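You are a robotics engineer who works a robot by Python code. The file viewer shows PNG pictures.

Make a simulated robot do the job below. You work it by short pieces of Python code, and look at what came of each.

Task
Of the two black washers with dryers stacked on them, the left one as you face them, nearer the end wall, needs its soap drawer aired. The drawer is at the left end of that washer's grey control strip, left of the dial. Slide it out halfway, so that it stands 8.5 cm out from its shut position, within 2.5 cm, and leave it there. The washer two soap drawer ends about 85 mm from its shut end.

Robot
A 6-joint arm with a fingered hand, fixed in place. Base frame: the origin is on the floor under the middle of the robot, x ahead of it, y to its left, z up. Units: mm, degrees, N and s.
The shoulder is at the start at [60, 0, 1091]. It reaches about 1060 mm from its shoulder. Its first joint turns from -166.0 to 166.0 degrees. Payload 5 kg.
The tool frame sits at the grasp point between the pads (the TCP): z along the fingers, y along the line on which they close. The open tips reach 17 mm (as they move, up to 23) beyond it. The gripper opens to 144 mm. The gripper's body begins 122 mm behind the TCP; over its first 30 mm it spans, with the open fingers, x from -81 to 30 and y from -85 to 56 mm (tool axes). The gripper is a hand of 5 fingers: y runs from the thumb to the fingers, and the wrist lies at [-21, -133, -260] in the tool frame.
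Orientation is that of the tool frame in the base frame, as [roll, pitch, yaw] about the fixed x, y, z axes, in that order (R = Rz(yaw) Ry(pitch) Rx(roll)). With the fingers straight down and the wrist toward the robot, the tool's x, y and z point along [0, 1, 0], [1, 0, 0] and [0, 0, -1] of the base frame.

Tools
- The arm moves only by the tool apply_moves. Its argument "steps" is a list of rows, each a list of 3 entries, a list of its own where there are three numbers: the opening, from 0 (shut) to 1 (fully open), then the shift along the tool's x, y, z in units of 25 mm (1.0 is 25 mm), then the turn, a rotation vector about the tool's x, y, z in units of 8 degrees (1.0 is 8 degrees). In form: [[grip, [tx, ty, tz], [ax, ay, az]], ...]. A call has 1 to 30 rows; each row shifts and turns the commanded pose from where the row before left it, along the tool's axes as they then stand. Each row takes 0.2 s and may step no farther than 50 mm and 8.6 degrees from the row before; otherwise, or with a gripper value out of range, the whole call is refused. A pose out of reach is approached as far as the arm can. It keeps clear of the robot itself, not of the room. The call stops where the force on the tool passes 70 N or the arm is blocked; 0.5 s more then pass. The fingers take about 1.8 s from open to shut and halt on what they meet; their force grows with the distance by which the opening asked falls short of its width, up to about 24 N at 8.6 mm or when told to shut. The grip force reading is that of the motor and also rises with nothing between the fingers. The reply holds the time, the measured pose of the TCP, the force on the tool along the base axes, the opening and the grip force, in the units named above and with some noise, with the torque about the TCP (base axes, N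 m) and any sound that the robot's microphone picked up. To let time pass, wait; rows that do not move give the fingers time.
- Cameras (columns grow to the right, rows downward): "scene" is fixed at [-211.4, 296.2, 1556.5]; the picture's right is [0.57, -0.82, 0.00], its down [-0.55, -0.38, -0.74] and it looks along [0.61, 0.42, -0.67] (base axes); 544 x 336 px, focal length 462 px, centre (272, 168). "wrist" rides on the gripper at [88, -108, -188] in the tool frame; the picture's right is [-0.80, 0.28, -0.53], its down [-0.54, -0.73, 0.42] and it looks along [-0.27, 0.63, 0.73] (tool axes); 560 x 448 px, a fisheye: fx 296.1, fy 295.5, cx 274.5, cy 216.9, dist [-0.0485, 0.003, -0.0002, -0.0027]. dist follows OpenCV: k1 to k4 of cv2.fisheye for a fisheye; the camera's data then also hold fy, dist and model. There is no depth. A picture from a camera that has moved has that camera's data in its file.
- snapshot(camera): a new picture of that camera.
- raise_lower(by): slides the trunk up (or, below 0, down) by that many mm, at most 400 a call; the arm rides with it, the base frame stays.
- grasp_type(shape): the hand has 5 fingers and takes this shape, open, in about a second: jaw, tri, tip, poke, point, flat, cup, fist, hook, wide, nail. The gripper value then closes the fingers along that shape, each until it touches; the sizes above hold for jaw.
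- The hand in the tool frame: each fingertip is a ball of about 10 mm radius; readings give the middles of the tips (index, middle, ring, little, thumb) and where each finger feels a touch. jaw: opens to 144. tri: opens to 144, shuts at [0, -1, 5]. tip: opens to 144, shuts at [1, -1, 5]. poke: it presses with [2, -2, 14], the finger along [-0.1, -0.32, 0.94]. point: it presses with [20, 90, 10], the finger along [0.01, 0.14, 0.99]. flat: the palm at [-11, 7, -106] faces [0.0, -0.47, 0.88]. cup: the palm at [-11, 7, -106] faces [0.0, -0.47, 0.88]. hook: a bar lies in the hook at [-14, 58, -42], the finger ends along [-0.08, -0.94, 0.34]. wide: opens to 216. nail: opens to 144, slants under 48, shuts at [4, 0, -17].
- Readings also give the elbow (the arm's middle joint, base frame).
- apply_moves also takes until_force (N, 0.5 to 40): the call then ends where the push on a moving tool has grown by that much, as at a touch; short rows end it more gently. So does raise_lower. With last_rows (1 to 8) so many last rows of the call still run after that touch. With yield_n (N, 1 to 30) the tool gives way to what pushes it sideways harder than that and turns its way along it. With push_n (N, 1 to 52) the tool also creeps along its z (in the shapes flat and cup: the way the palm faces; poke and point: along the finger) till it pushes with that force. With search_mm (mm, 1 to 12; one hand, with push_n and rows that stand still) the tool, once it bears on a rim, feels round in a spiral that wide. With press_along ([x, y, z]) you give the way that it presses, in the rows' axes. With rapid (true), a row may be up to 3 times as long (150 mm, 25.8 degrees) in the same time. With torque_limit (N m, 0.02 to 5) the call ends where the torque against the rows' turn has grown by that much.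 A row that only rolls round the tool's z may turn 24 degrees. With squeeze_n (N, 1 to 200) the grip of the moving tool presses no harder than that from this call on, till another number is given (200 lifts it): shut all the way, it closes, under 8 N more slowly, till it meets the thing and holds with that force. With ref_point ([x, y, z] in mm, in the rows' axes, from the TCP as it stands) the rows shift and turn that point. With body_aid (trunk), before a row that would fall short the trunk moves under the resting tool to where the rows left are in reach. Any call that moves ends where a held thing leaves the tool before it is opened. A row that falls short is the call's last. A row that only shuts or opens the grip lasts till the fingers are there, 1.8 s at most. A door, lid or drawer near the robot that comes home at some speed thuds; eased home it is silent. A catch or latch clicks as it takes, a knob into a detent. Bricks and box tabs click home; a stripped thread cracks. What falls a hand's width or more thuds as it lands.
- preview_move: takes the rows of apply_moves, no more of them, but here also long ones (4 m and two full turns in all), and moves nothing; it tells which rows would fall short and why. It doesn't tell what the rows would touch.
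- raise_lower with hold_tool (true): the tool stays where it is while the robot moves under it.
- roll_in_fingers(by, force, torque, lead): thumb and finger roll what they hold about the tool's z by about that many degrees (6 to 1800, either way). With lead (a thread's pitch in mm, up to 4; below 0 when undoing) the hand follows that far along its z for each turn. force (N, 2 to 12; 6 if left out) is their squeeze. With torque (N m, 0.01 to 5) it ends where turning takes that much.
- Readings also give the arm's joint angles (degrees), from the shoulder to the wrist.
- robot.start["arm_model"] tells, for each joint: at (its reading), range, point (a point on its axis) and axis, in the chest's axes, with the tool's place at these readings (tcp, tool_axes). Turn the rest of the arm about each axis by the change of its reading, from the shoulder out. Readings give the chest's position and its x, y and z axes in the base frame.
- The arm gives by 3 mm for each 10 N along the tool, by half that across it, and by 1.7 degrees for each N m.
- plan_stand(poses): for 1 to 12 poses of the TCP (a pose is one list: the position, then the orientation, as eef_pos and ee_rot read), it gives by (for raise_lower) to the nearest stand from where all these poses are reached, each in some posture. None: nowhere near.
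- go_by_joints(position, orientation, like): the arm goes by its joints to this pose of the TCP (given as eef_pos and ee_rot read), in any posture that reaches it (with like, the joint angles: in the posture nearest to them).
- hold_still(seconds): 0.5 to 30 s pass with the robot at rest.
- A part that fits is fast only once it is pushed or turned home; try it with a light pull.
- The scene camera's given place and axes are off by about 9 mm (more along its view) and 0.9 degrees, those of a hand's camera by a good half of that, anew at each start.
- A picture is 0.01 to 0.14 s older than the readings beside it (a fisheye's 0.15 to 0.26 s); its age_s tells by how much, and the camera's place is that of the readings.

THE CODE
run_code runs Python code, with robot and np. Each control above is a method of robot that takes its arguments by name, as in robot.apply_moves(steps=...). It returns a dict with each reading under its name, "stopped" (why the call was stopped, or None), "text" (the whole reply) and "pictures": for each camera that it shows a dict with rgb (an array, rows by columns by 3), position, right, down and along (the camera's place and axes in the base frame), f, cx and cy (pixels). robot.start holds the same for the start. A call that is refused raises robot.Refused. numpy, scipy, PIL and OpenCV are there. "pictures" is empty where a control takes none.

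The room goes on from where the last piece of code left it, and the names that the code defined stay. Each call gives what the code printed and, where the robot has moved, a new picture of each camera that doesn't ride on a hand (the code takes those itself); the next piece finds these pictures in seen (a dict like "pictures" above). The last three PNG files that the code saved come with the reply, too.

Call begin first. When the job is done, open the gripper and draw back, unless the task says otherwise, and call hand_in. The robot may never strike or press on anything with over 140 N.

Request:
begin()

```text
The code runs in /workdir/runs/start0.
clock: 0.0
eef_pos: [348.5, 411.9, 1110.3]
ee_rot: [-180.0, 0.1, 90.1]
force: [-0.1, 0.3, 0.4]
wrist_torque: [-0.01, 0.02, 0.01]
width: 143.7
finger_force: 0.1
shape: jaw
fingertips: [[8.6, 81.5, 5.0], [-15.9, 81.6, 5.9], [-39.5, 83.3, -0.6], [-60.9, 80.1, -26.4], [-0.5, -83.0, 3.2]]
joint angles: [-68.3, -4.2, 0.0, 110.2, -59.6, 75.8, 61.3]
elbow: [66.3, 12.9, 1444.4]
trunk travel left (down, up): [-500.0, 90.0]
chest position: [0.2, 2.0, 1090.7]
chest axes: [[1.0, -0.0002, -0.0001], [0.0002, 1.0, -0.0013], [0.0001, 0.0013, 1.0]]
at 0 s; pictures: scene
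```

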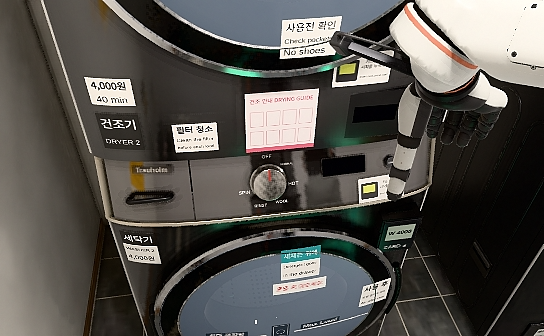

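```python
from PIL import Image
import json
print(robot.start.keys())
print(robot.start['text'])
print(robot.start['arm_model'])
def save(p,name,s=2):
    im=Image.fromarray(np.asarray(p['rgb']).astype(np.uint8)); im=im.resize((im.width*s,im.height*s),Image.LANCZOS); im.save(name)
a=robot.snapshot(camera='scene'); b=robot.snapshot(camera='wrist')
S0=a['pictures']['scene']; W0=b['pictures']['wrist']
for p in (S0,W0): print({k:v for k,v in p.items() if k!='rgb'})
save(S0,'s.png',3); save(W0,'w.png',2)
```

```text
dict_keys(['stopped', 'text', 'clock', 'eef_pos', 'ee_rot', 'force', 'wrist_torque', 'width', 'finger_force', 'shape', 'fingertips', 'joint angles', 'elbow', 'trunk travel left (down, up)', 'chest position', 'chest axes', 'pictures', 'arm_model'])
clock: 0.0
eef_pos: [348.5, 411.9, 1110.3]
ee_rot: [-180.0, 0.1, 90.1]
force: [-0.1, 0.3, 0.4]
wrist_torque: [-0.01, 0.02, 0.01]
width: 143.7
finger_force: 0.1
shape: jaw
fingertips: [[8.6, 81.5, 5.0], [-15.9, 81.6, 5.9], [-39.5, 83.3, -0.6], [-60.9, 80.1, -26.4], [-0.5, -83.0, 3.2]]
joint angles: [-68.3, -4.2, 0.0, 110.2, -59.6, 75.8, 61.3]
elbow: [66.3, 12.9, 1444.4]
trunk travel left (down, up): [-500.0, 90.0]
chest position: [0.2, 2.0, 1090.7]
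chest axes: [[1.0, -0.0002, -0.0001], [0.0002, 1.0, -0.0013], [0.0001, 0.0013, 1.0]]
{'at': [-68.34, -4.16, 0.0, 110.16, -59.65, 75.82, 61.26], 'range': [[-164.0, 164.0], [-84.0, 118.0], [0.0, 0.0], [2.0, 147.0], [-164.0, 164.0], [-164.0, 164.0], [-172.0, 172.0]], 'point': [[59.9, -1.2, -171.4], [59.9, -1.5, 0.2], [57.0, -8.8, 106.1], [64.8, 10.5, 355.9], [115.3, 137.8, 357.5], [214.3, 387.1, 281.0], [256.5, 387.2, 225.1]], 'axis': [[0.0001, 0.0013, -1.0], [-0.9294, 0.3691, 0.0004], [0.0, 0.0, 0.0], [-0.9294, 0.3691, 0.0004], [0.3548, 0.8938, -0.2744], [-0.3051, 0.4181, -0.8556], [0.6019, 0.0013, -0.7986]], 'slides': [False, False, False, False, False, False, False], 'tcp': [347.7, 408.9, 20.8], 'tool_axes': [[0.0003, 1.0, 0.0018], [1.0, -0.0003, 0.0001], [0.0001, 0.0018, -1.0]]}
{'position': array([-211.4,  296.2, 1556.5]), 'right': array([ 0.5681, -0.8229,  0.    ]), 'down': array([-0.5499, -0.3796, -0.744 ]), 'along': array([ 0.6123,  0.4227, -0.6682]), 'f': 461.6, 'cx': 272.0, 'cy': 168.0, 'age_s': 0.073}
{'position': array([ 240.2,  499.2, 1299.5]), 'right': array([ 0.283 , -0.7959,  0.5352]), 'down': array([-0.7262, -0.5423, -0.4226]), 'along': array([ 0.6266, -0.269 , -0.7314]), 'f': 296.1, 'cx': 274.5, 'cy': 216.9, 'fy': 295.5, 'dist': array([-0.0485,  0.003 , -0.0002, -0.0027]), 'model': 'fisheye', 'age_s': 0.199}
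at 0 s; pictures: s.png, w.png
```

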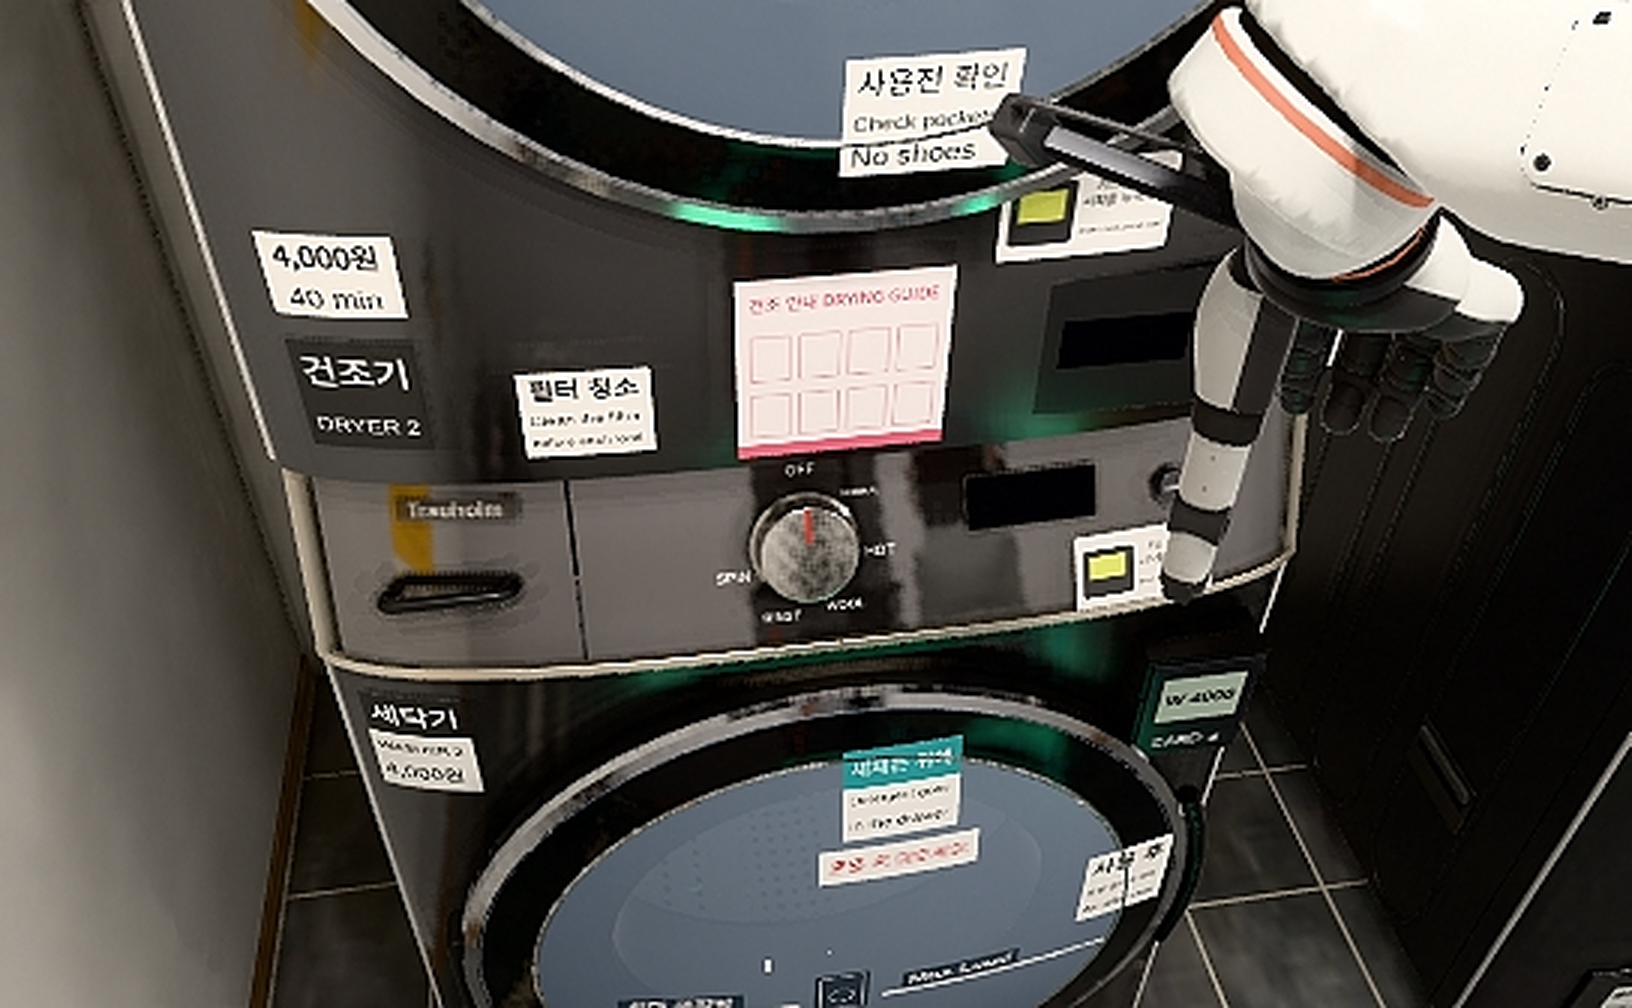

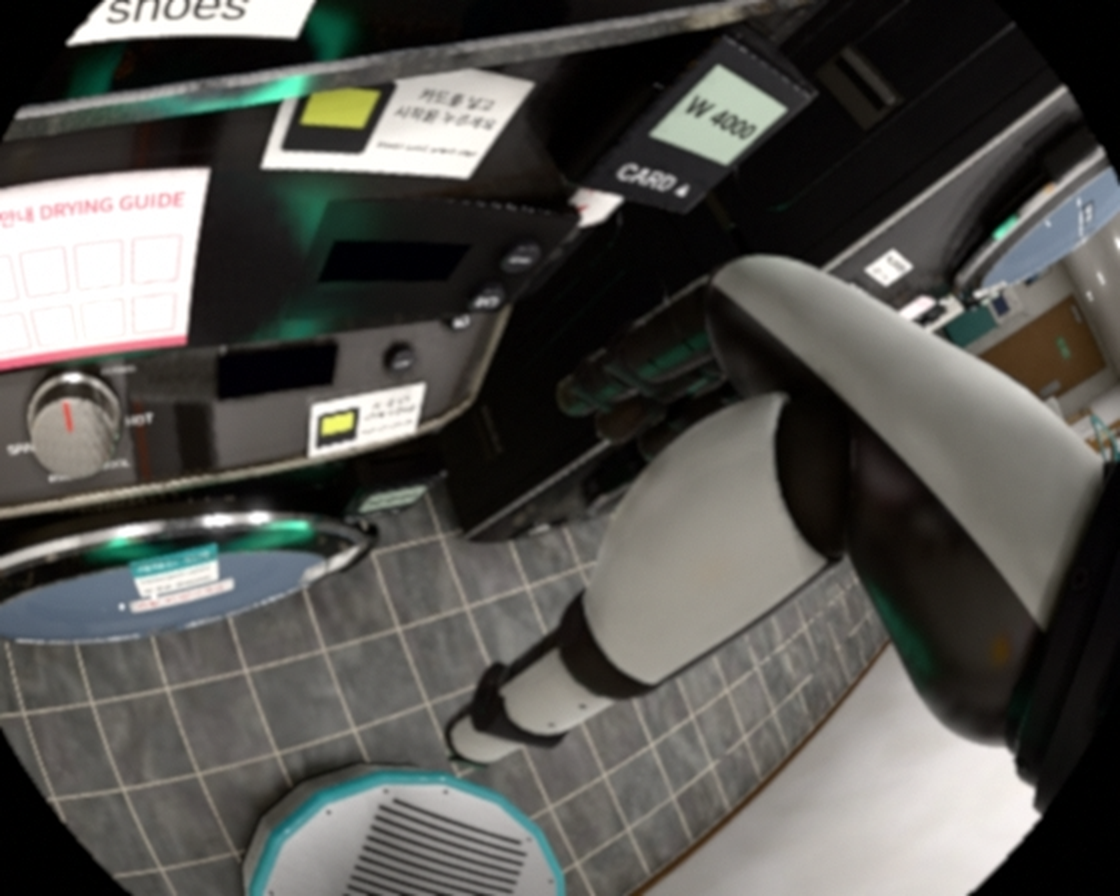

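```python
import cv2
from scipy.spatial.transform import Rotation as Rot
np.set_printoptions(precision=1,suppress=True)
def ray(p,u,v):
    if p.get('model')=='fisheye':
        K=np.array([[p['f'],0,p['cx']],[0,p['fy'],p['cy']],[0,0,1.]])
        xd=(u-p['cx'])/p['f']; yd=(v-p['cy'])/p['fy']; td=np.hypot(xd,yd); k=p['dist']; t=td
        for i in range(30):
            f=t*(1+k[0]*t**2+k[1]*t**4+k[2]*t**6+k[3]*t**8)-td
            df=1+3*k[0]*t**2+5*k[1]*t**4+7*k[2]*t**6+9*k[3]*t**8
            t-=f/df
        d=np.array([np.sin(t)*xd/td,np.sin(t)*yd/td,np.cos(t)])
    else:
        d=np.array([(u-p['cx'])/p['f'],(v-p['cy'])/p['f'],1.])
    w=d[0]*np.array(p['right'])+d[1]*np.array(p['down'])+d[2]*np.array(p['along'])
    return np.array(p['position'],float),w/np.linalg.norm(w)
def proj(p,X):
    d=np.array(X,float)-p['position']; c=np.array([d@p['right'],d@p['down'],d@p['along']])
    if p.get('model')=='fisheye':
        r=np.hypot(c[0],c[1]); t=np.arctan2(r,c[2]); k=p['dist']
        td=t*(1+k[0]*t**2+k[1]*t**4+k[2]*t**6+k[3]*t**8)
        return np.array([p['cx']+p['f']*td*c[0]/r,p['cy']+p['fy']*td*c[1]/r])
    return np.array([p['cx']+p['f']*c[0]/c[2],p['cy']+p['f']*c[1]/c[2]])
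def tri(*rs):
    A=np.zeros((3,3));b=np.zeros(3)
    for o,d in rs:
        M=np.eye(3)-np.outer(d,d);A+=M;b+=M@o
    X=np.linalg.solve(A,b)
    return X,[float(np.linalg.norm(np.cross(X-o,d))) for o,d in rs]
def up(u,v,s): return ((u+.5)/s-.5,(v+.5)/s-.5)
pts={'dial':((808,555),(72,437)),'guide TR':((957,266),(210,168)),'guide BR':((941,440),(187,343)),'disp TL':((966,476),(218,354)),'disp BR':((1096,513),(333,383)),'disp TR':((1094,464),(335,342)),'lab TL':((1075,540),(310,404)),'lab BL':((1078,611),(308,458)),'lab2 BL':((998,263),(262,167)),'lab2 BR':((1165,245),(470,178)),'shoes BR':((1012,163),(298,36)),'green':((1107,565),(337,424))}
for k,(a,b) in pts.items():
    print(k,tri(ray(S0,*up(*a,3)),ray(W0,*up(*b,2))))
```

```text
dial (array([329.5, 675.2, 917.8]), [1.5555724998336335, 1.5555724998334954])
guide TR (array([ 416.3,  629.6, 1113.9]), [1.0705725679798928, 1.0705725679798908])
guide BR (array([403.4, 621.8, 991.5]), [1.5777846605224353, 1.577784660522453])
disp TL (array([440.2, 619.4, 936.2]), [2.0354867659666604, 2.0354867659668208])
disp BR (array([495.1, 541.2, 902.7]), [3.7343422505134756, 3.7343422505134094])
disp TR (array([510.2, 555.6, 930.1]), [2.4722072001271935, 2.4722072001271296])
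lab TL (array([477.9, 547.6, 886. ]), [2.7870355992461753, 2.7870355992460674])
lab BL (array([456.7, 527.8, 843.9]), [3.706266804359592, 3.706266804359643])
lab2 BL (array([ 444.1,  616.6, 1105.9]), [0.8683808159021379, 0.8683808159022799])
lab2 BR (array([ 483.8,  527.2, 1133.8]), [4.634118978780866, 4.634118978780573])
shoes BR (array([ 348.9,  566.3, 1232.6]), [3.33531243999827, 3.335312439998199])
green (array([483.4, 521.8, 872. ]), [4.271372231444175, 4.2713722314442615])
at 0 s; pictures: none, as the robot has not moved
```

```python
def onz(p,u,v,z):
    o,d=ray(p,u,v); return o+d*(z-o[2])/d[2]
def onplane(p,u,v,P,n):
    o,d=ray(p,u,v); return o+d*((P-o)@n)/(d@n)
for a,b in [((305,778),(358,772)),((288,898),(395,886)),((1190,908),(1365,883)),((288,898),(1365,883)),((1245,722),(1370,965)),((318,660),(272,1000)),((1222,776),(1300,768))]:
    A=onz(S0,*up(*a,3),0);B=onz(S0,*up(*b,3),0); d=B-A
    print(A,B,np.degrees(np.arctan2(d[1],d[0])))
for a,b in [((65,716),(500,597)),((70,795),(540,655)),((235,620),(290,770)),((367,560),(440,740))]:
    A=onz(W0,*up(*a,2),0);B=onz(W0,*up(*b,2),0); d=B-A
    print(A,B,np.degrees(np.arctan2(d[1],d[0])))
def crop(p,box,s,name,g=1.0):
    im=np.asarray(p['rgb']).astype(float)/255
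    im=Image.fromarray((im**g*255).astype(np.uint8)).crop(box); im=im.resize((im.width*s,im.height*s),Image.BICUBIC); im.save(name)
crop(S0,(85,140,215,240),10,'c.png',0.6)
```

```text
[ 349.9 1541.8    0. ] [ 398.4 1489.5    0. ] -47.16010342445119
[ 212.  1410.1   -0. ] [ 301.9 1310.9    0. ] -47.841097417811326
[853.5 455.6   0. ] [1015.9  284.5    0. ] -46.489726934643
[ 212.  1410.1   -0. ] [1015.9  284.5    0. ] -54.46862169843241
[1180.3  512.2   -0. ] [904.9 241.8   0. ] -135.5257950484369
[ 505.3 1697.9    0. ] [ 108.8 1314.1    0. ] -135.93365127412164
[1071.7  502.3    0. ] [1146.1  418.5    0. ] -48.38616653623824
[ 11.2 770.1   0. ] [812.9 -13.9   0. ] -44.35938955887131
[-151.5  696.9    0. ] [ 720.1 -173.4    0. ] -44.955348590716085
[431.9 529.4   0. ] [190.2 286.8   0. ] -134.90013174156823
[722.  328.3   0. ] [407.7  -1.1   0. ] -133.64471119390024
at 0 s; pictures: c.png
```

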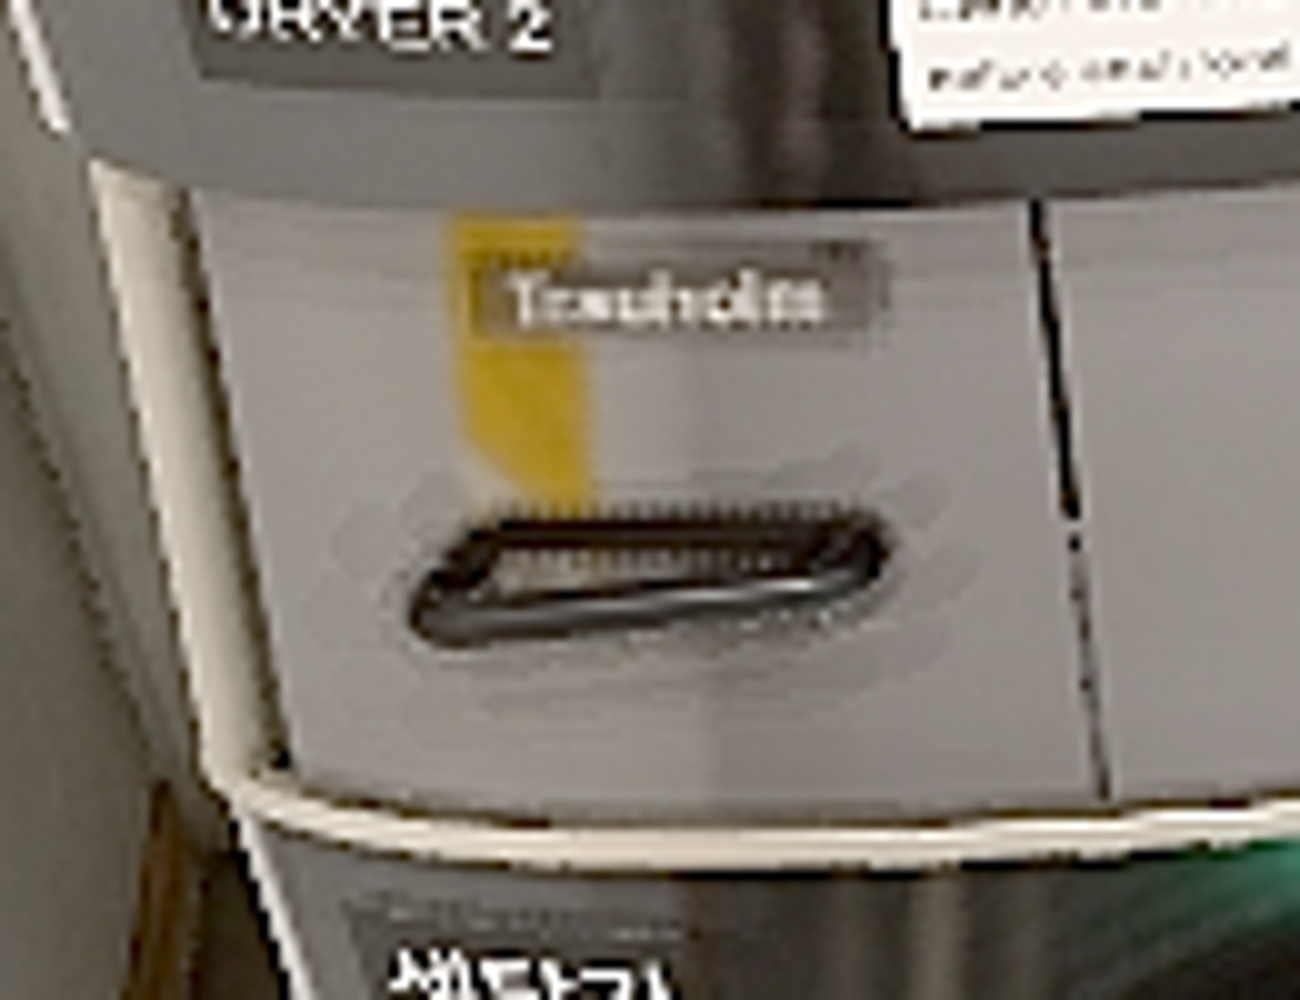

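```python
th=np.radians(44.5)
N=np.array([np.cos(th),np.sin(th),0]);L=np.array([-np.sin(th),np.cos(th),0]);U=np.array([0,0,1.])
B=np.array([N,L,U])
def toR(X): return B@np.array(X,float)
def frR(x): return B.T@np.array(x,float)
for nn in (690,710,730):
    print(nn,[toR(onplane(S0,u,v,N*nn,N)) for u,v in [(128,201.5),(171,196.5),(191,190),(108,218),(268,185)]])
print('back wall',[toR(onz(W0,*up(u,v,2),0)) for u,v in [(660,880),(760,790),(885,645)]])
print('dryer door rim', toR(tri(ray(S0,*up(740,218,3)),ray(W0,*up(270,92,2)))[0]))
print('tcp',toR(robot.start['eef_pos']))
last=robot.start
def pose(r=None):
    r=r or last
    return np.array(r['eef_pos'],float),Rot.from_euler('xyz',r['ee_rot'],degrees=True).as_matrix()
def rows_to(P,R,grip,step=25,astep=6,start=None):
    p0,R0=start or pose()
    rv=Rot.from_matrix(R0.T@R).as_rotvec()
    n=int(max(1,np.ceil(np.linalg.norm(P-p0)/step),np.ceil(np.degrees(np.linalg.norm(rv))/astep)))
    rows=[];Rc=R0
    for i in range(n):
        t=Rc.T@((P-p0)/n)
        rows.append([float(grip),(t/25).tolist(),(np.degrees(rv/n)/8).tolist()])
        Rc=Rc@Rot.from_rotvec(rv/n).as_matrix()
    return rows
def Rtool(tilt=0,yaw=0):
    R=np.array([L,U,N]).T
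    return Rot.from_rotvec(U*np.radians(yaw)).as_matrix()@R@Rot.from_rotvec([np.radians(tilt),0,0]).as_matrix()
def eul(R): return Rot.from_matrix(R).as_euler('xyz',degrees=True).tolist()
print(B@Rtool(20))
for tilt in (0,15,30):
    P=frR([560,480,910])
    print(tilt,robot.preview_move(steps=rows_to(P,Rtool(tilt),1))['text'])
    print(robot.plan_stand(poses=[list(frR([n,480,900]))+eul(Rtool(tilt)) for n in (480,560,710)])['text'])
```

```text
690 [array([690. , 520.5, 937.5]), array([690. , 441.8, 937. ]), array([690. , 403.3, 947.6]), array([690. , 565.1, 900.4]), array([690. , 257. , 936.4])]
710 [array([710. , 525.6, 918. ]), array([710. , 444.4, 917.4]), array([710. , 404.7, 928.4]), array([710. , 571.6, 879.7]), array([710. , 253.8, 916.8])]
730 [array([730. , 530.7, 898.4]), array([730. , 447. , 897.9]), array([730. , 406. , 909.2]), array([730. , 578.1, 859. ]), array([730. , 250.5, 897.2])]
back wall [array([-406.5, -700.3,    0. ]), array([ -396. , -1219.7,     0. ]), array([ -379.5, -2450.4,     0. ])]
dryer door rim [-351.6  392.  1828.7]
tcp [ 537.3   49.5 1110.3]
[[ 0.   0.3  0.9]
 [ 1.   0.   0. ]
 [ 0.   0.9 -0.3]]
0 would fall short: row 11, 12, 13, 14, 15, 16, 17, 18, 19, 20 (row 11: the arm would meet the robot's body; short by 10.0 mm and 2.0 degrees; another posture of the arm reaches the last pose; with body_aid the robot looks for a place from which the rows are in reach)
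fingertips at the last pose, as now bent (base frame): [[60.0, 745.0, 993.0], [78.0, 727.0, 994.0], [90.0, 707.0, 995.0], [87.0, 673.0, 992.0], [65.0, 737.0, 829.0]]
by: -200.0
15 would fall short: row 12, 13, 14, 15, 16, 17, 18, 19, 20 (row 12: the arm would meet the robot's body; short by 10.0 mm and 2.0 degrees; another posture of the arm reaches the last pose; with body_aid the robot looks for a place from which the rows are in reach)
fingertips at the last pose, as now bent (base frame): [[75.0, 759.0, 988.0], [94.0, 742.0, 989.0], [106.0, 722.0, 991.0], [103.0, 688.0, 995.0], [50.0, 722.0, 830.0]]
by: -100.0
30 would fall short: row 14, 15, 16, 17, 18, 19, 20 (row 14: the arm would meet the robot's body; short by 23.0 mm and 4.0 degrees; another posture of the arm reaches the last pose; with body_aid the robot looks for a place from which the rows are in reach)
fingertips at the last pose, as now bent (base frame): [[89.0, 772.0, 979.0], [107.0, 755.0, 979.0], [120.0, 736.0, 983.0], [118.0, 703.0, 993.0], [35.0, 707.0, 838.0]]
by: 0.0
at 0 s; pictures: scene
```

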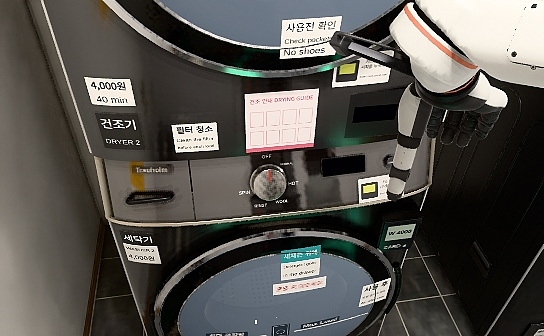

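```python
from scipy.optimize import least_squares
AM=robot.start['arm_model']
q0=np.array(AM['at']);PT=np.array(AM['point']);AX=np.array(AM['axis']);RG=np.array(AM['range'])
def fk(q,chest=np.array([0.2,2.0,1090.7])):
    R=np.eye(3);t=np.zeros(3);pts=[]
    for i in range(7):
        pts.append(R@PT[i]+t+chest)
        if i==2: continue
        Ri=Rot.from_rotvec(AX[i]/np.linalg.norm(AX[i])*np.radians(q[i]-q0[i])).as_matrix()
        t=t+R@(PT[i]-Ri@PT[i]);R=R@Ri
    return R@np.array(AM['tcp'])+t+chest,R@np.array(AM['tool_axes']).T,np.array(pts)
idx=[0,1,3,4,5,6]
def ik(P,R,qs,chest=np.array([0.2,2.0,1090.7])):
    def f(x):
        q=np.zeros(7);q[idx]=x;p,r,_=fk(q,chest)
        return np.r_[p-P,300*Rot.from_matrix(r.T@R).as_rotvec()]
    s=least_squares(f,np.clip(np.array(qs)[idx],RG[idx,0]+.1,RG[idx,1]-.1),bounds=(RG[idx,0],RG[idx,1]))
    q=np.zeros(7);q[idx]=s.x
    return q,np.linalg.norm(s.fun)
print(fk(q0)[0],[toR(x) for x in fk(q0)[2]])
rng=np.random.default_rng(0)
for dz in (0,-200,-350):
  for tilt in (0,20):
    for n in (560,710):
        ch=np.array([0.2,2.0,1090.7+dz])
        sols=[]
        for k in range(12):
            qs=q0 if k==0 else rng.uniform(RG[:,0],RG[:,1])
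            q,e=ik(frR([n,485,910]),Rtool(tilt),qs,ch)
            if e<1 and not any(np.abs(q-s).max()<3 for s in sols): sols.append(q)
        for q in sols:
            pp=fk(q,ch)[2]
            print(dz,tilt,n,q,'elbow',toR(pp[3]),'w',toR(pp[5]),toR(pp[6]))
```

```text
[ 347.9  410.9 1111.5] [array([ 43.4, -41.6, 919.3]), array([  43.2,  -41.8, 1090.9]), array([  36. ,  -44.9, 1196.8]), array([  55.1,  -36.6, 1446.6]), array([ 180.4,   18.8, 1448.2]), array([ 425.7,  127.2, 1371.7]), array([ 455.9,   97.7, 1315.8])]
0 0 560 [-107.6   77.5    0.    76.9  110.7 -148.    35.4] elbow [ 203.3  273.8 1129.4] w [299.7 463.7 776.6] [355.7 463.6 818.8]
0 0 710 [ -95.7   87.8    0.    52.3   80.6 -121.3   11.3] elbow [ 265.8  234.9 1065.8] w [449.7 463.7 776.6] [505.7 463.6 818.8]
0 20 560 [-110.4   62.4    0.    90.5 -157.7  116.2  116.5] elbow [ 178.8  260.7 1220.6] w [269.8 463.6 873.7] [336.8 463.6 894.2]
0 20 560 [-110.4   62.4    0.    90.5   99.9 -116.2   14. ] elbow [ 178.8  260.7 1220.6] w [269.8 463.7 873.7] [336.8 463.6 894.2]
0 20 710 [ -97.8   70.5    0.    71.5 -160.1   99.8  119.4] elbow [ 250.3  236.  1172.5] w [419.8 463.6 873.7] [486.8 463.6 894.2]
0 20 710 [-97.8  70.5   0.   71.5  81.3 -99.8   0.8] elbow [ 250.2  236.1 1172.4] w [419.8 463.7 873.7] [486.8 463.6 894.2]
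-200 0 560 [-107.6   50.2    0.    94.3   98.2 -134.9   17.7] elbow [ 177.4  222.7 1087.7] w [299.7 463.7 776.6] [355.7 463.6 818.8]
-200 0 710 [ -95.7   60.2    0.    73.9   76.3 -114.2    3.5] elbow [ 247.7  212.5 1033.2] w [449.7 463.7 776.6] [505.7 463.6 818.8]
-200 20 560 [-110.3   37.5    0.    99.7 -152.3  105.3  108.4] elbow [ 143.9  183.  1147.9] w [269.8 463.6 873.7] [336.8 463.6 894.2]
-200 20 560 [-110.3   37.5    0.    99.7   94.2 -105.3   -5.1] elbow [ 143.9  183.  1147.9] w [269.8 463.7 873.7] [336.8 463.6 894.2]
-200 20 710 [ -97.8   47.5    0.    81.6 -153.7   89.2  113.6] elbow [ 214.7  188.3 1101.6] w [419.8 463.6 873.7] [486.8 463.6 894.2]
-200 20 710 [-97.8  47.5   0.   81.6  78.9 -89.2 -13.9] elbow [ 214.7  188.4 1101.5] w [419.8 463.7 873.7] [486.8 463.6 894.2]
-350 0 560 [-107.6   33.9    0.    96.7   86.3 -119.2   -2.6] elbow [ 147.   162.8 1013.1] w [299.7 463.7 776.7] [355.7 463.6 818.8]
-350 0 710 [ -95.7   45.6    0.    76.4   70.  -101.1  -10.4] elbow [218.7 176.4 960.7] w [449.7 463.7 776.7] [505.7 463.6 818.8]
-350 20 560 [-110.3   24.2    0.    96.3 -145.8   94.6   98.3] elbow [ 116.9  122.8 1047.8] w [269.8 463.6 873.7] [336.8 463.6 894.2]
-350 20 560 [-110.3   24.2    0.    96.3   91.2  -94.6  -24.8] elbow [ 116.9  122.9 1047.7] w [269.8 463.7 873.7] [336.8 463.6 894.2]
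-350 20 710 [ -97.8   36.     0.    78.  -145.2   78.2  104.7] elbow [ 186.3  150.2 1004.3] w [419.8 463.6 873.7] [486.8 463.6 894.2]
-350 20 710 [-97.8  36.    0.   77.9  79.1 -78.2 -31.1] elbow [ 186.3  150.3 1004.2] w [419.8 463.7 873.7] [486.8 463.6 894.2]
at 0 s; pictures: none, as the robot has not moved
```

```python
def show(r):
    global last
    last=r
    p,R=pose(r)
    print('stopped',r['stopped'],'| t',r['clock'],'| room',toR(p),'| F',B@np.array(r['force']),'| w',r['width'],'ff',r['finger_force'],'| q',r['joint angles'])
    print('   axes(room) x',np.round(B@R[:,0],2).tolist(),'y',np.round(B@R[:,1],2).tolist(),'z',np.round(B@R[:,2],2).tolist())
def go(x,R,grip,step=25,astep=6,**kw):
    rows=rows_to(frR(x),R,grip,step,astep)
    r=robot.apply_moves(steps=rows,**kw); show(r); return r
rows=rows_to(frR([500,330,1040]),Rtool(60),1)
pv=robot.preview_move(steps=rows);print(pv['text'])
if 'fall short: row' not in pv['text']:
    r=go([500,330,1040],Rtool(60),1);print(r['text'])
    W1=robot.snapshot(camera='wrist')['pictures']['wrist'];save(W1,'w.png',2)
```

```text
every row is in reach
fingertips at the last pose, as now bent (base frame): [[171.0, 642.0, 1077.0], [189.0, 625.0, 1077.0], [204.0, 607.0, 1083.0], [208.0, 581.0, 1104.0], [75.0, 536.0, 997.0]]
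stopped None | t 3.0 | room [ 499.8  327.1 1039.1] | F [ 0.5 -1.2 -0.7] | w 143.7 ff 0.0 | q [-103.4, 5.3, 0.0, 125.9, -108.1, 61.0, 109.3]
   axes(room) x [0.0, 1.0, 0.0] y [0.86, -0.0, 0.5] z [0.5, 0.0, -0.86]
clock: 3.0
eef_pos: [127.2, 583.6, 1039.1]
ee_rot: [149.8, -0.2, 134.3]
force: [1.2, -0.5, -0.7]
wrist_torque: [0.0, 0.0, -0.03]
width: 143.7
finger_force: 0.0
shape: jaw
fingertips: [[8.6, 81.5, 5.0], [-15.9, 81.6, 5.9], [-39.5, 83.3, -0.6], [-61.6, 80.4, -27.4], [-0.5, -83.0, 3.2]]
joint angles: [-103.4, 5.3, 0.0, 125.9, -108.1, 61.0, 109.3]
elbow: [40.2, 69.1, 1441.8]
joints allow a turn about the tool's z of: [10.0, -60.0]
trunk travel left (down, up): [-500.0, 90.0]
chest position: [-0.8, 1.1, 1090.6]
chest axes: [[1.0, 0.0, 0.0005], [0.0, 1.0, -0.0016], [-0.0005, 0.0016, 1.0]]
at 3 s; pictures: scene, w.png
```

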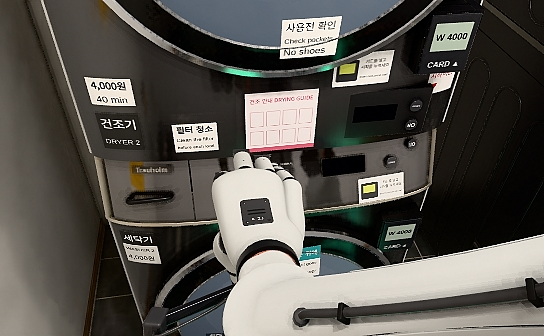

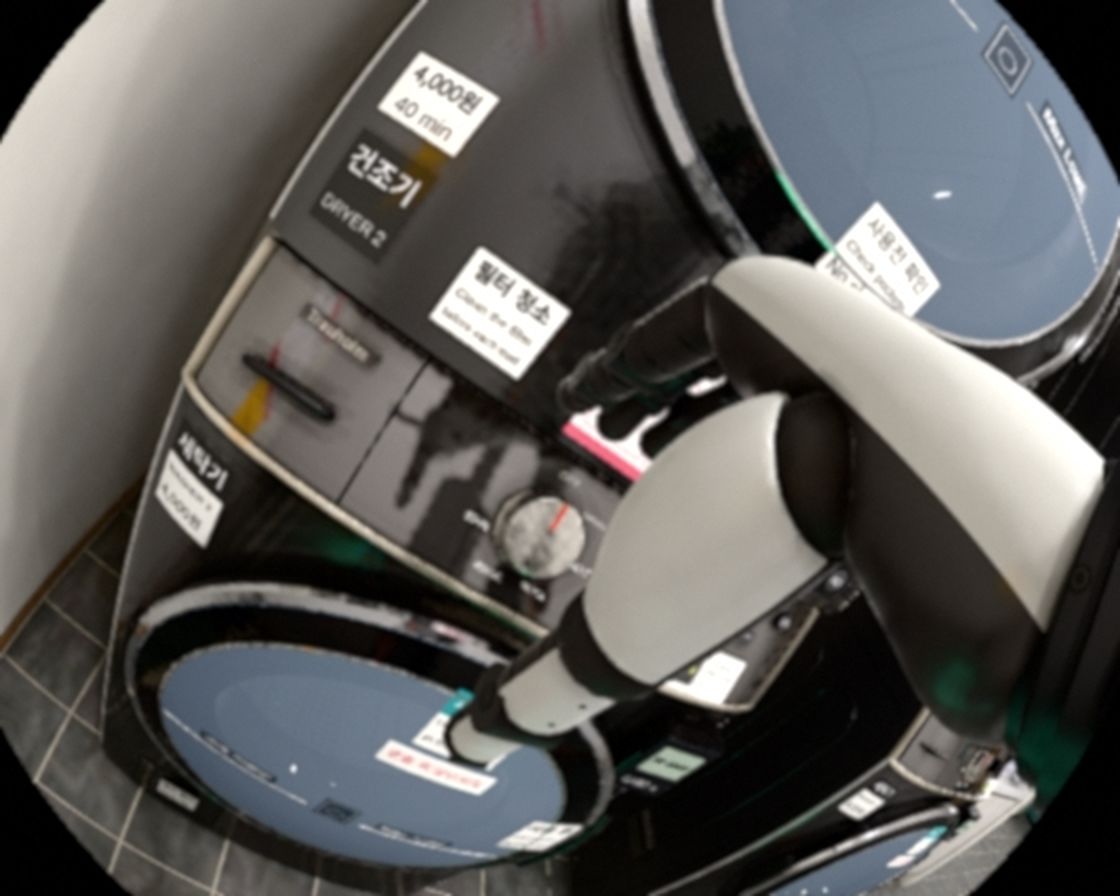

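```python
pts={'dial':((808,555),(550,539)),'hL':((128*3+1,201.5*3+1),(248,360)),'hR':((171*3+1,196.5*3+1),(329,415)),'seam bottom':((586,659),(338,502)),'filter TL':((514,375),(479,247)),'filter BR':((657,449),(518,379)),'filter BL':((527,459),(429,316)),'4000 TL':((252,231),(421,52)),'4000 BR':((409,317),(454,157)),'washer2 BR':((483,791),(206,547))}
for k,(a,b) in pts.items():
    X,e=tri(ray(S0,*up(*a,3)),ray(W1,*up(*b,2)));print(k,toR(X),np.round(e,1))
X,e=tri(ray(W0,*up(72,437,2)),ray(W1,*up(550,539,2)));print('dial ww',toR(X),e)
r=robot.raise_lower(by=-200,hold_tool=True);show(r);print(r['text'])
for tilt in (10,20,30):
    print(tilt,robot.preview_move(steps=rows_to(frR([560,485,920]),Rtool(tilt),1))['text'])
```

```text
dial [672.9 258.3 954.2] [0.5 0.5]
hL [700.5 522.2 927.5] [0.9 0.9]
hR [697.4 443.2 929.9] [0.4 0.4]
seam bottom [671.6 403.6 885.9] [0. 0.]
filter TL [ 701.8  419.9 1093. ] [0.7 0.7]
filter BR [ 694.5  345.3 1035. ] [1.1 1.1]
filter BL [ 696.7  420.5 1035.9] [0.6 0.6]
4000 TL [ 724.9  540.2 1183.4] [0.6 0.6]
4000 BR [ 708.6  470.1 1133. ] [0.9 0.9]
washer2 BR [679.8 487.6 754.6] [2.2 2.2]
dial ww [697.1 246.8 940.6] [1.3758482358286785, 1.375848235828749]
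stopped None | t 6.6 | room [ 500.4  326.5 1040.3] | F [ 0.4 -0.6 -0.9] | w 143.7 ff 0.1 | q [-103.3, -6.9, 0.0, 109.1, -88.8, 66.6, 71.9]
   axes(room) x [0.0, 1.0, 0.0] y [0.87, -0.0, 0.5] z [0.5, 0.0, -0.87]
clock: 6.6
eef_pos: [128.1, 583.6, 1040.3]
ee_rot: [149.9, -0.1, 134.4]
force: [0.7, -0.1, -0.9]
wrist_torque: [0.05, 0.0, 0.01]
width: 143.7
finger_force: 0.1
shape: jaw
fingertips: [[8.6, 81.5, 5.0], [-15.9, 81.6, 5.9], [-39.5, 83.3, -0.6], [-61.6, 80.4, -27.4], [-0.5, -83.0, 3.2]]
joint angles: [-103.3, -6.9, 0.0, 109.1, -88.8, 66.6, 71.9]
elbow: [61.0, -2.1, 1248.6]
trunk travel left (down, up): [-300.0, 290.0]
chest position: [0.1, 1.6, 890.6]
chest axes: [[1.0, 0.0, 0.0005], [0.0, 1.0, -0.0015], [-0.0005, 0.0015, 1.0]]
10 would fall short: row 2, 3, 4, 5, 6, 7, 8, 9 (row 2: the arm would meet the robot's body; short by 10.0 mm and 2.0 degrees; another posture of the arm reaches the last pose; with body_aid the robot looks for a place from which the rows are in reach)
fingertips at the last pose, as now bent (base frame): [[66.0, 758.0, 999.0], [84.0, 741.0, 1000.0], [96.0, 720.0, 1002.0], [92.0, 686.0, 1004.0], [51.0, 730.0, 838.0]]
20 would fall short: row 2, 3, 4, 5, 6, 7, 8, 9 (row 2: the arm would meet the robot's body; short by 7.0 mm and 1.0 degrees; the last pose is in reach with the trunk moved by 100.0 mm; with body_aid the robot looks for a place from which the rows are in reach)
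fingertips at the last pose, as now bent (base frame): [[76.0, 767.0, 994.0], [94.0, 750.0, 995.0], [106.0, 730.0, 998.0], [103.0, 696.0, 1004.0], [41.0, 720.0, 841.0]]
30 would fall short: row 3, 4, 5, 6, 7, 8, 9 (row 3: the arm would meet the robot's body; short by 25.0 mm and 3.0 degrees; the last pose is in reach with the trunk moved by 150.0 mm; with body_aid the robot looks for a place from which the rows are in reach)
fingertips at the last pose, as now bent (base frame): [[84.0, 776.0, 988.0], [103.0, 759.0, 988.0], [116.0, 739.0, 992.0], [113.0, 706.0, 1003.0], [31.0, 711.0, 847.0]]
at 7 s; pictures: scene
```

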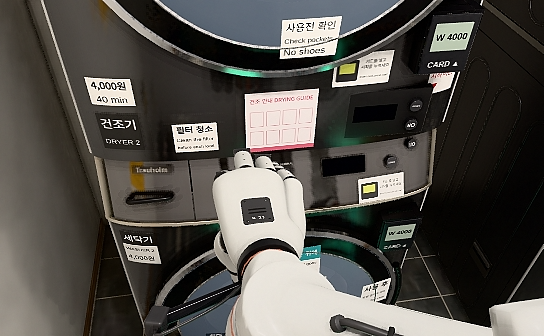

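```python
def jpath(x,R,n,start=None,qs=None,ch=None):
    p0,R0=start or pose(); q=np.array(qs if qs is not None else last['joint angles']); ch=np.array(ch if ch is not None else last['chest position'])
    rv=Rot.from_matrix(R0.T@R).as_rotvec()
    for i in range(1,n+1):
        q,e=ik(p0+(frR(x)-p0)*i/n,R0@Rot.from_rotvec(rv*i/n).as_matrix(),q,ch); print(i,q,round(e,1))
jpath([560,485,920],Rtool(20),9)
print('first try')
jpath([560,480,910],Rtool(0),20,start=pose(robot.start),qs=q0,ch=[0.2,2,1090.7])
for x,tilt,yaw in [([560,485,920],60,0),([560,485,920],45,0),([560,485,1040],60,0),([500,327,1040],30,0),([560,485,920],30,20),([560,485,920],30,-20)]:
    print(x,tilt,yaw,robot.preview_move(steps=rows_to(frR(x),Rtool(tilt,yaw),1))['text'].split('\n')[0])
```

```text
1 [-104.9   -3.8    0.   110.6  -96.9   67.4   80.1] 0.0
2 [-106.5   -0.3    0.   111.7 -105.1   69.5   87.7] 0.0
3 [-107.7    3.8    0.   112.2 -113.    72.8   94.1] 0.0
4 [-108.7    8.3    0.   112.  -120.5   77.    99.4] 0.0
5 [-109.5   13.4    0.   111.  -127.5   81.8  103.4] 0.0
6 [-110.    18.8    0.   109.3 -134.1   87.2  106.1] 0.0
7 [-110.3   24.5    0.   106.9 -140.3   92.9  107.8] 0.0
8 [-110.4   30.4    0.   103.7 -146.2   98.8  108.3] 0.0
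9 [-110.3   36.5    0.    99.7 -152.   104.6  107.8] 0.0
first try
1 [-72.7  -4.2   0.  113.4 -64.6  73.   69.6] 0.0
2 [-77.   -3.9   0.  116.4 -70.3  71.3  78.2] 0.0
3 [-81.2  -2.9   0.  119.  -76.7  70.7  86.7] 0.0
4 [-85.2  -1.1   0.  121.  -83.5  71.1  94.7] 0.0
5 [-89.    1.4   0.  122.5 -90.3  72.7 102.2] 0.0
6 [-92.4   4.6   0.  123.4 -97.1  75.2 108.9] 0.0
7 [ -95.5    8.4    0.   123.8 -103.6   78.5  114.6] 0.0
8 [ -98.3   12.7    0.   123.6 -109.9   82.6  119.2] 0.0
9 [-100.7   17.4    0.   122.7 -115.8   87.2  122.8] 0.0
10 [-102.8   22.5    0.   121.3 -121.5   92.2  125.3] 0.0
11 [-104.5   27.8    0.   119.3 -127.1   97.6  126.7] 0.0
12 [-105.9   33.3    0.   116.8 -132.6  103.3  127.1] 0.0
13 [-106.9   38.8    0.   113.7 -138.3  109.1  126.4] 0.0
14 [-107.7   44.3    0.   110.1 -144.2  115.   124.7] 0.0
15 [-108.2   49.8    0.   106.  -150.6  121.   121.9] 0.0
16 [-108.5   55.3    0.   101.5 -157.4  127.1  118.2] 0.0
17 [-108.6   60.5    0.    96.4 -164.   132.4  113.7] 2.6
18 [-109.7   63.8    0.    90.9 -164.   132.1  111.2] 25.1
19 [-110.5   67.2    0.    85.3 -164.   131.2  108.7] 47.5
20 [-111.3   70.8    0.    79.2 -164.   129.8  106.4] 69.6
[560, 485, 920] 60 0 would fall short: row 6, 7, 8, 9 (row 6: the arm would meet the robot's body; short by 7.0 mm and 0.0 degrees; the last pose is in reach with the trunk moved by 250.0 mm; with body_aid the robot looks for a place from which the rows are in reach)
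[560, 485, 920] 45 0 would fall short: row 3, 4, 5, 6, 7, 8, 9 (row 3: the arm would meet the robot's body; short by 8.0 mm and 1.0 degrees; the last pose is in reach with the trunk moved by 200.0 mm; with body_aid the robot looks for a place from which the rows are in reach)
[560, 485, 1040] 60 0 would fall short: row 5, 6, 7 (row 5: the arm would meet the robot's body; short by 12.0 mm and 0.0 degrees; no clear posture reaches the last pose from here; it does with the tool turned by [-11.0, 11.0, 0.0] degrees about the base axes; with body_aid the robot looks for a place from which the rows are in reach)
[500, 327, 1040] 30 0 would fall short: row 3, 4, 5 (row 3: the arm would meet the robot's body; short by 1.0 mm and 5.0 degrees; no clear posture reaches the last pose from here; it does with the tool turned by [-4.0, 11.0, 9.0] degrees about the base axes; with body_aid the robot looks for a place from which the rows are in reach)
[560, 485, 920] 30 20 every row is in reach
[560, 485, 920] 30 -20 would fall short: row 2, 3, 4, 5, 6, 7, 8, 9 (row 2: the arm would meet the robot's body; short by 17.0 mm and 3.0 degrees; another posture of the arm reaches the last pose; with body_aid the robot looks for a place from which the rows are in reach)
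at 7 s; pictures: scene
```

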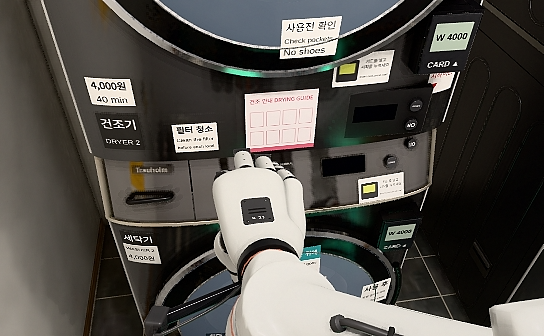

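```python
def prev(wps,grip=1):
    rows=[];st=pose()
    marks=[]
    for x,R in wps:
        rr=rows_to(frR(x),R,grip,step=45,astep=8,start=st); rows+=rr; st=(frR(x),R); marks.append(len(rows))
    return marks,robot.preview_move(steps=rows)['text'].split('\n')[0][:150]
for tilt in (0,10,20,30):
    for yaw in (10,15,20,30):
        R=Rtool(tilt,yaw)
        print(tilt,yaw,prev([([520,380,1000],Rtool(50,25)),([600,490,930],R),([705,490,930],R),([540,490,930],R)]))
```

```text
0 10 ([4, 11, 14, 18], 'would fall short: row 9, 10, 11, 13, 17, 18 (row 9: joint 4 at its end (1 is at the shoulder); short by 23.0 mm and 8.0 degrees; another posture of th')
0 15 ([4, 11, 14, 18], 'would fall short: row 8, 9, 10, 11, 13, 17, 18 (row 8: joint 4 at its end (1 is at the shoulder); short by 10.0 mm and 4.0 degrees; another posture of')
0 20 ([4, 11, 14, 18], 'would fall short: row 8, 9, 10, 11, 12, 14, 17, 18 (row 8: joint 4 at its end (1 is at the shoulder); short by 18.0 mm and 6.0 degrees; another postur')
0 30 ([4, 11, 14, 18], 'would fall short: row 7, 8, 9, 10, 11, 12, 13, 14, 18 (row 7: joint 4 at its end (1 is at the shoulder); short by 10.0 mm and 4.0 degrees; another pos')
10 10 ([4, 10, 13, 17], 'would fall short: row 10, 16, 17 (row 10: joint 4 at its end (1 is at the shoulder); short by 24.0 mm and 8.0 degrees; the last pose is in reach with ')
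10 15 ([4, 10, 13, 17], 'would fall short: row 9, 10, 12, 16, 17 (row 9: joint 4 at its end (1 is at the shoulder); short by 25.0 mm and 7.0 degrees; the last pose is in reach')
10 20 ([4, 10, 13, 17], 'would fall short: row 8, 9, 10, 12, 16, 17 (row 8: joint 4 at its end (1 is at the shoulder); short by 9.0 mm and 3.0 degrees; the last pose is in rea')
10 30 ([4, 10, 13, 17], 'would fall short: row 7, 8, 9, 10, 11, 12, 13, 17 (row 7: joint 4 at its end (1 is at the shoulder); short by 9.0 mm and 3.0 degrees; another posture ')
20 10 ([4, 9, 12, 16], "would fall short: row 15, 16 (row 15: the arm would meet the robot's body; short by 15.0 mm and 0.0 degrees; the last pose is in reach with the trunk ")
20 15 ([4, 8, 11, 15], 'would fall short: row 11, 14, 15 (row 11: joint 4 at its end (1 is at the shoulder); short by 23.0 mm and 2.0 degrees; the last pose is in reach with ')
20 20 ([4, 8, 11, 15], 'would fall short: row 8, 10, 15 (row 8: joint 4 at its end (1 is at the shoulder); short by 20.0 mm and 5.0 degrees; the last pose is in reach with th')
20 30 ([4, 8, 11, 15], 'would fall short: row 7, 8, 9, 11, 15 (row 7: joint 4 at its end (1 is at the shoulder); short by 30.0 mm and 6.0 degrees; another posture of the arm ')
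30 10 ([4, 8, 11, 15], "would fall short: row 14, 15 (row 14: the arm would meet the robot's body; short by 17.0 mm and 0.0 degrees; the last pose is in reach with the trunk ")
30 15 ([4, 8, 11, 15], "would fall short: row 15 (row 15: the arm would meet the robot's body; short by 35.0 mm and 0.0 degrees; the last pose is in reach with the trunk move")
30 20 ([4, 8, 11, 15], "would fall short: row 15 (row 15: the arm would meet the robot's body; short by 13.0 mm and 0.0 degrees; the last pose is in reach with the trunk move")
30 30 ([4, 8, 11, 15], 'would fall short: row 8, 10, 15 (row 8: joint 4 at its end (1 is at the shoulder); short by 37.0 mm and 5.0 degrees; another posture of the arm reache')
at 7 s; pictures: scene
```

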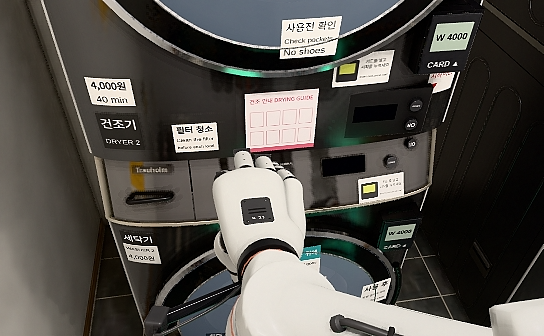

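```python
HB=np.array([[x,y,z] for x in (-82,34) for y in (-94,103) for z in (-120,16)]+[[88,-108,-188],[110,-130,-200],[-21,-133,-260]])
def sweep(qa,qb,ch,v=False):
    ext=[];tc=[]
    for s in np.linspace(0,1,21):
        p,R,pp=fk(qa+(qb-qa)*s,ch); X=np.vstack([p+HB@R.T,pp[3:]])@B.T; ext.append(X); tc.append(toR(p))
        if v: print(round(s,2),toR(p),X.max(0),X.min(0))
    X=np.vstack(ext); tc=np.array(tc); a,b=tc[0],tc[-1]
    d=b-a; tt=np.clip((tc-a)@d/max(d@d,1e-6),0,1); dev=np.linalg.norm(tc-a-np.outer(tt,d),axis=1).max()
    return X.max(0),X.min(0),round(dev),round(min(a[2],b[2])-tc[:,2].min())
ch=np.array(last['chest position']);qn=np.array(last['joint angles'])
for x,t,y in [([400,400,1040],50,30),([330,450,1040],50,45),([350,450,1100],40,50),([300,500,1050],45,55),([380,420,1100],45,40)]:
    qa,e=ik(frR(x),Rtool(t,y),qn,ch)
    qb,e2=ik(frR(x),Rtool(t,y),[qa[0],qa[1],0,qa[3],100,-qa[5],0],ch)
    print(x,t,y,qa,round(e),qb,round(e2),sweep(qa,qb,ch))
    print('   ',prev([(x,Rtool(t,y))]))
```

```text
[400, 400, 1040] 50 30 [-109.5  -20.1    0.   127.2 -102.1   39.4   91.1] 0 [-109.5  -20.1    0.   127.2   98.3  -39.5  -68.6] 0 (array([ 518.2,  593.7, 1245.7]), array([   6.7, -119.1,  916.5]), 169, 65)
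    ([4], "would fall short: row 2, 3, 4 (row 2: the arm would meet the robot's body; short by 6.0 mm and 2.0 degrees; no clear posture reaches the last pose fro")
[330, 450, 1040] 50 45 [-113.1  -22.1    0.   128.7 -102.5   26.8   95.1] 0 [-113.2  -22.     0.   128.7   91.1  -26.8  -71.4] 0 (array([ 451. ,  598. , 1233.3]), array([   7.4, -132.2,  929.6]), 116, 47)
    ([6], "would fall short: row 2, 3, 4, 5, 6 (row 2: the arm would meet the robot's body; short by 17.0 mm and 4.0 degrees; no clear posture reaches the last p")
[350, 450, 1100] 40 50 [-106.1  -24.6    0.   129.  -138.3   18.6  130.7] 0 [-106.1  -24.6    0.   128.9   51.2  -18.6  -40. ] 0 (array([ 464.4,  565. , 1257.9]), array([ -10.4, -140.3,  967.9]), 82, 62)
    ([7], "would fall short: row 3, 4, 5, 6 (row 3: the arm would meet the robot's body; short by 13.0 mm and 4.0 degrees; another posture of the arm reaches the")
[300, 500, 1050] 45 55 [-113.6  -18.8    0.   128.1 -132.8   20.5  125.8] 0 [-113.6  -18.8    0.   128.1   57.6  -20.5  -43.9] 0 (array([ 415.4,  615.7, 1238.3]), array([  15.2, -114.1,  923.4]), 90, 62)
    ([8], "would fall short: row 2, 3, 4, 5, 6, 7, 8 (row 2: the arm would meet the robot's body; short by 14.0 mm and 3.0 degrees; no clear posture reaches the ")
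[380, 420, 1100] 45 40 [-107.2  -24.3    0.   125.3 -102.1   26.1   92.7] 0 [-107.2  -24.2    0.   125.3   91.1  -26.1  -74.1] 0 (array([ 497.2,  571.2, 1288.3]), array([  -7.8, -139.7,  984.8]), 113, 46)
    ([6], "would fall short: row 3, 4, 5, 6 (row 3: the arm would meet the robot's body; short by 3.0 mm and 1.0 degrees; no clear posture reaches the last pose ")
at 7 s; pictures: scene
```

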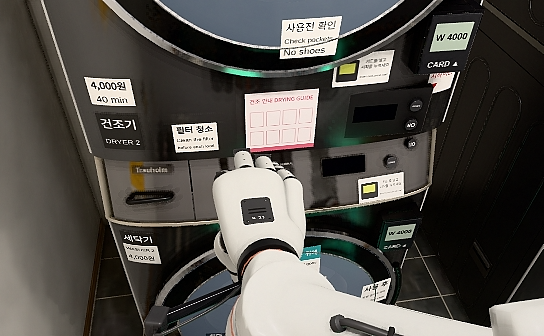

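```python
for qa in ([-105,3,0,112,-100,15,90],[-105,5,0,115,-100,25,90],[-105,0,0,110,-100,20,90]):
    qa=np.array(qa,float);p,R,pp=fk(qa,ch)
    qb,e2=ik(p,R,[qa[0],qa[1],0,qa[3],90,-qa[5],-70],ch)
    print(toR(p),np.round(B@R,2).T.tolist(),qb,round(e2),sweep(qa,qb,ch))
    print('   ',prev([(toR(p),R)]))
    jpath(toR(p),R,6)
    print('then'); jpath([560,485,930],Rtool(15),6,start=(p,R),qs=qb)
```

```text
[420.8 533.3 944.3] [[-0.76, 0.64, -0.13], [0.51, 0.7, 0.49], [0.41, 0.31, -0.86]] [-105.     3.     0.   112.    87.6  -15.   -82.6] 0 (array([ 542. ,  671.1, 1242.1]), array([ 70.9,   7.9, 864.9]), 65, 24)
    ([7], 'every row is in reach')
1 [-104.4   -6.7    0.   111.4  -88.3   58.3   73.7] 0.0
2 [-105.3   -6.1    0.   113.2  -88.5   49.9   75.7] 0.0
3 [-105.6   -4.9    0.   114.2  -89.3   41.2   77.8] 0.0
4 [-105.6   -3.     0.   114.4  -91.    32.4   80.4] 0.0
5 [-105.4   -0.3    0.   113.7  -94.    23.6   83.9] 0.0
6 [-105.    3.    0.  112. -100.   15.   90.] 0.0
then
1 [-107.1    4.6    0.   115.6   68.9  -30.7  -53.2] 0.0
2 [-109.     8.4    0.   117.1   67.7  -48.1  -39.4] 0.0
3 [-110.3   14.2    0.   116.3   71.5  -65.3  -28.8] 0.0
4 [-110.9   21.5    0.   113.    77.5  -81.6  -19.4] 0.0
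5 [-110.8   29.6    0.   107.3   85.1  -96.8  -10.4] 0.0
6 [-109.9   38.3    0.    99.2   93.4 -110.7   -2. ] 0.0
[443.  494.7 894.2] [[-0.64, 0.76, -0.14], [0.64, 0.63, 0.44], [0.42, 0.19, -0.89]] [-105.     5.     0.   115.    92.7  -25.   -77.4] 0 (array([ 568.5,  663. , 1239.9]), array([ 77. ,  18.5, 812.8]), 108, 38)
    ([6], 'every row is in reach')
1 [-104.    -6.     0.   111.5  -88.4   59.5   74. ] 0.0
2 [-104.7   -4.9    0.   113.5  -88.9   52.5   76.3] 0.0
3 [-105.    -3.2    0.   114.9  -90.    45.4   78.8] 0.0
4 [-105.2   -1.     0.   115.7  -92.    38.4   81.7] 0.0
5 [-105.1    1.8    0.   115.7  -95.2   31.6   85.3] 0.0
6 [-105.    5.    0.  115. -100.   25.   90.] 0.0
then
1 [-107.2    7.1    0.   117.1   79.   -38.3  -54.2] 0.0
2 [-109.    11.     0.   117.5   76.   -53.3  -39.9] 0.0
3 [-110.2   16.4    0.   115.9   77.6  -68.5  -28.7] 0.0
4 [-110.8   23.     0.   112.4   81.6  -83.4  -19.1] 0.0
5 [-110.7   30.4    0.   106.8   87.   -97.5  -10.3] 0.0
6 [-109.9   38.3    0.    99.2   93.4 -110.7   -2. ] 0.0
[ 438.7  525.7 1005.3] [[-0.69, 0.71, -0.1], [0.55, 0.61, 0.58], [0.47, 0.35, -0.81]] [-105.     0.     0.   110.    90.2  -20.   -80. ] 0 (array([ 559.3,  672.8, 1244.6]), array([ 61.8,  -8.2, 913. ]), 87, 33)
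    ([6], 'every row is in reach')
1 [-104.4   -6.8    0.   110.5  -88.8   59.3   73.7] 0.0
2 [-105.2   -6.4    0.   111.6  -89.4   51.8   75.7] 0.0
3 [-105.7   -5.6    0.   112.2  -90.4   44.1   78. ] 0.0
4 [-105.7   -4.3    0.   112.1  -92.1   36.2   80.8] 0.0
5 [-105.5   -2.4    0.   111.4  -94.9   28.1   84.4] 0.0
6 [-105.    0.    0.  110. -100.   20.   90.] 0.0
then
1 [-107.1    2.4    0.   113.6   73.5  -34.6  -53.8] 0.0
2 [-108.9    6.9    0.   115.2   71.   -50.9  -39.6] 0.0
3 [-110.1   13.2    0.   114.7   73.6  -67.2  -28.8] 0.0
4 [-110.7   20.8    0.   111.8   78.8  -82.7  -19.2] 0.0
5 [-110.6   29.3    0.   106.6   85.6  -97.3  -10.4] 0.0
6 [-109.9   38.3    0.    99.2   93.4 -110.7   -2. ] 0.0
at 7 s; pictures: scene
```

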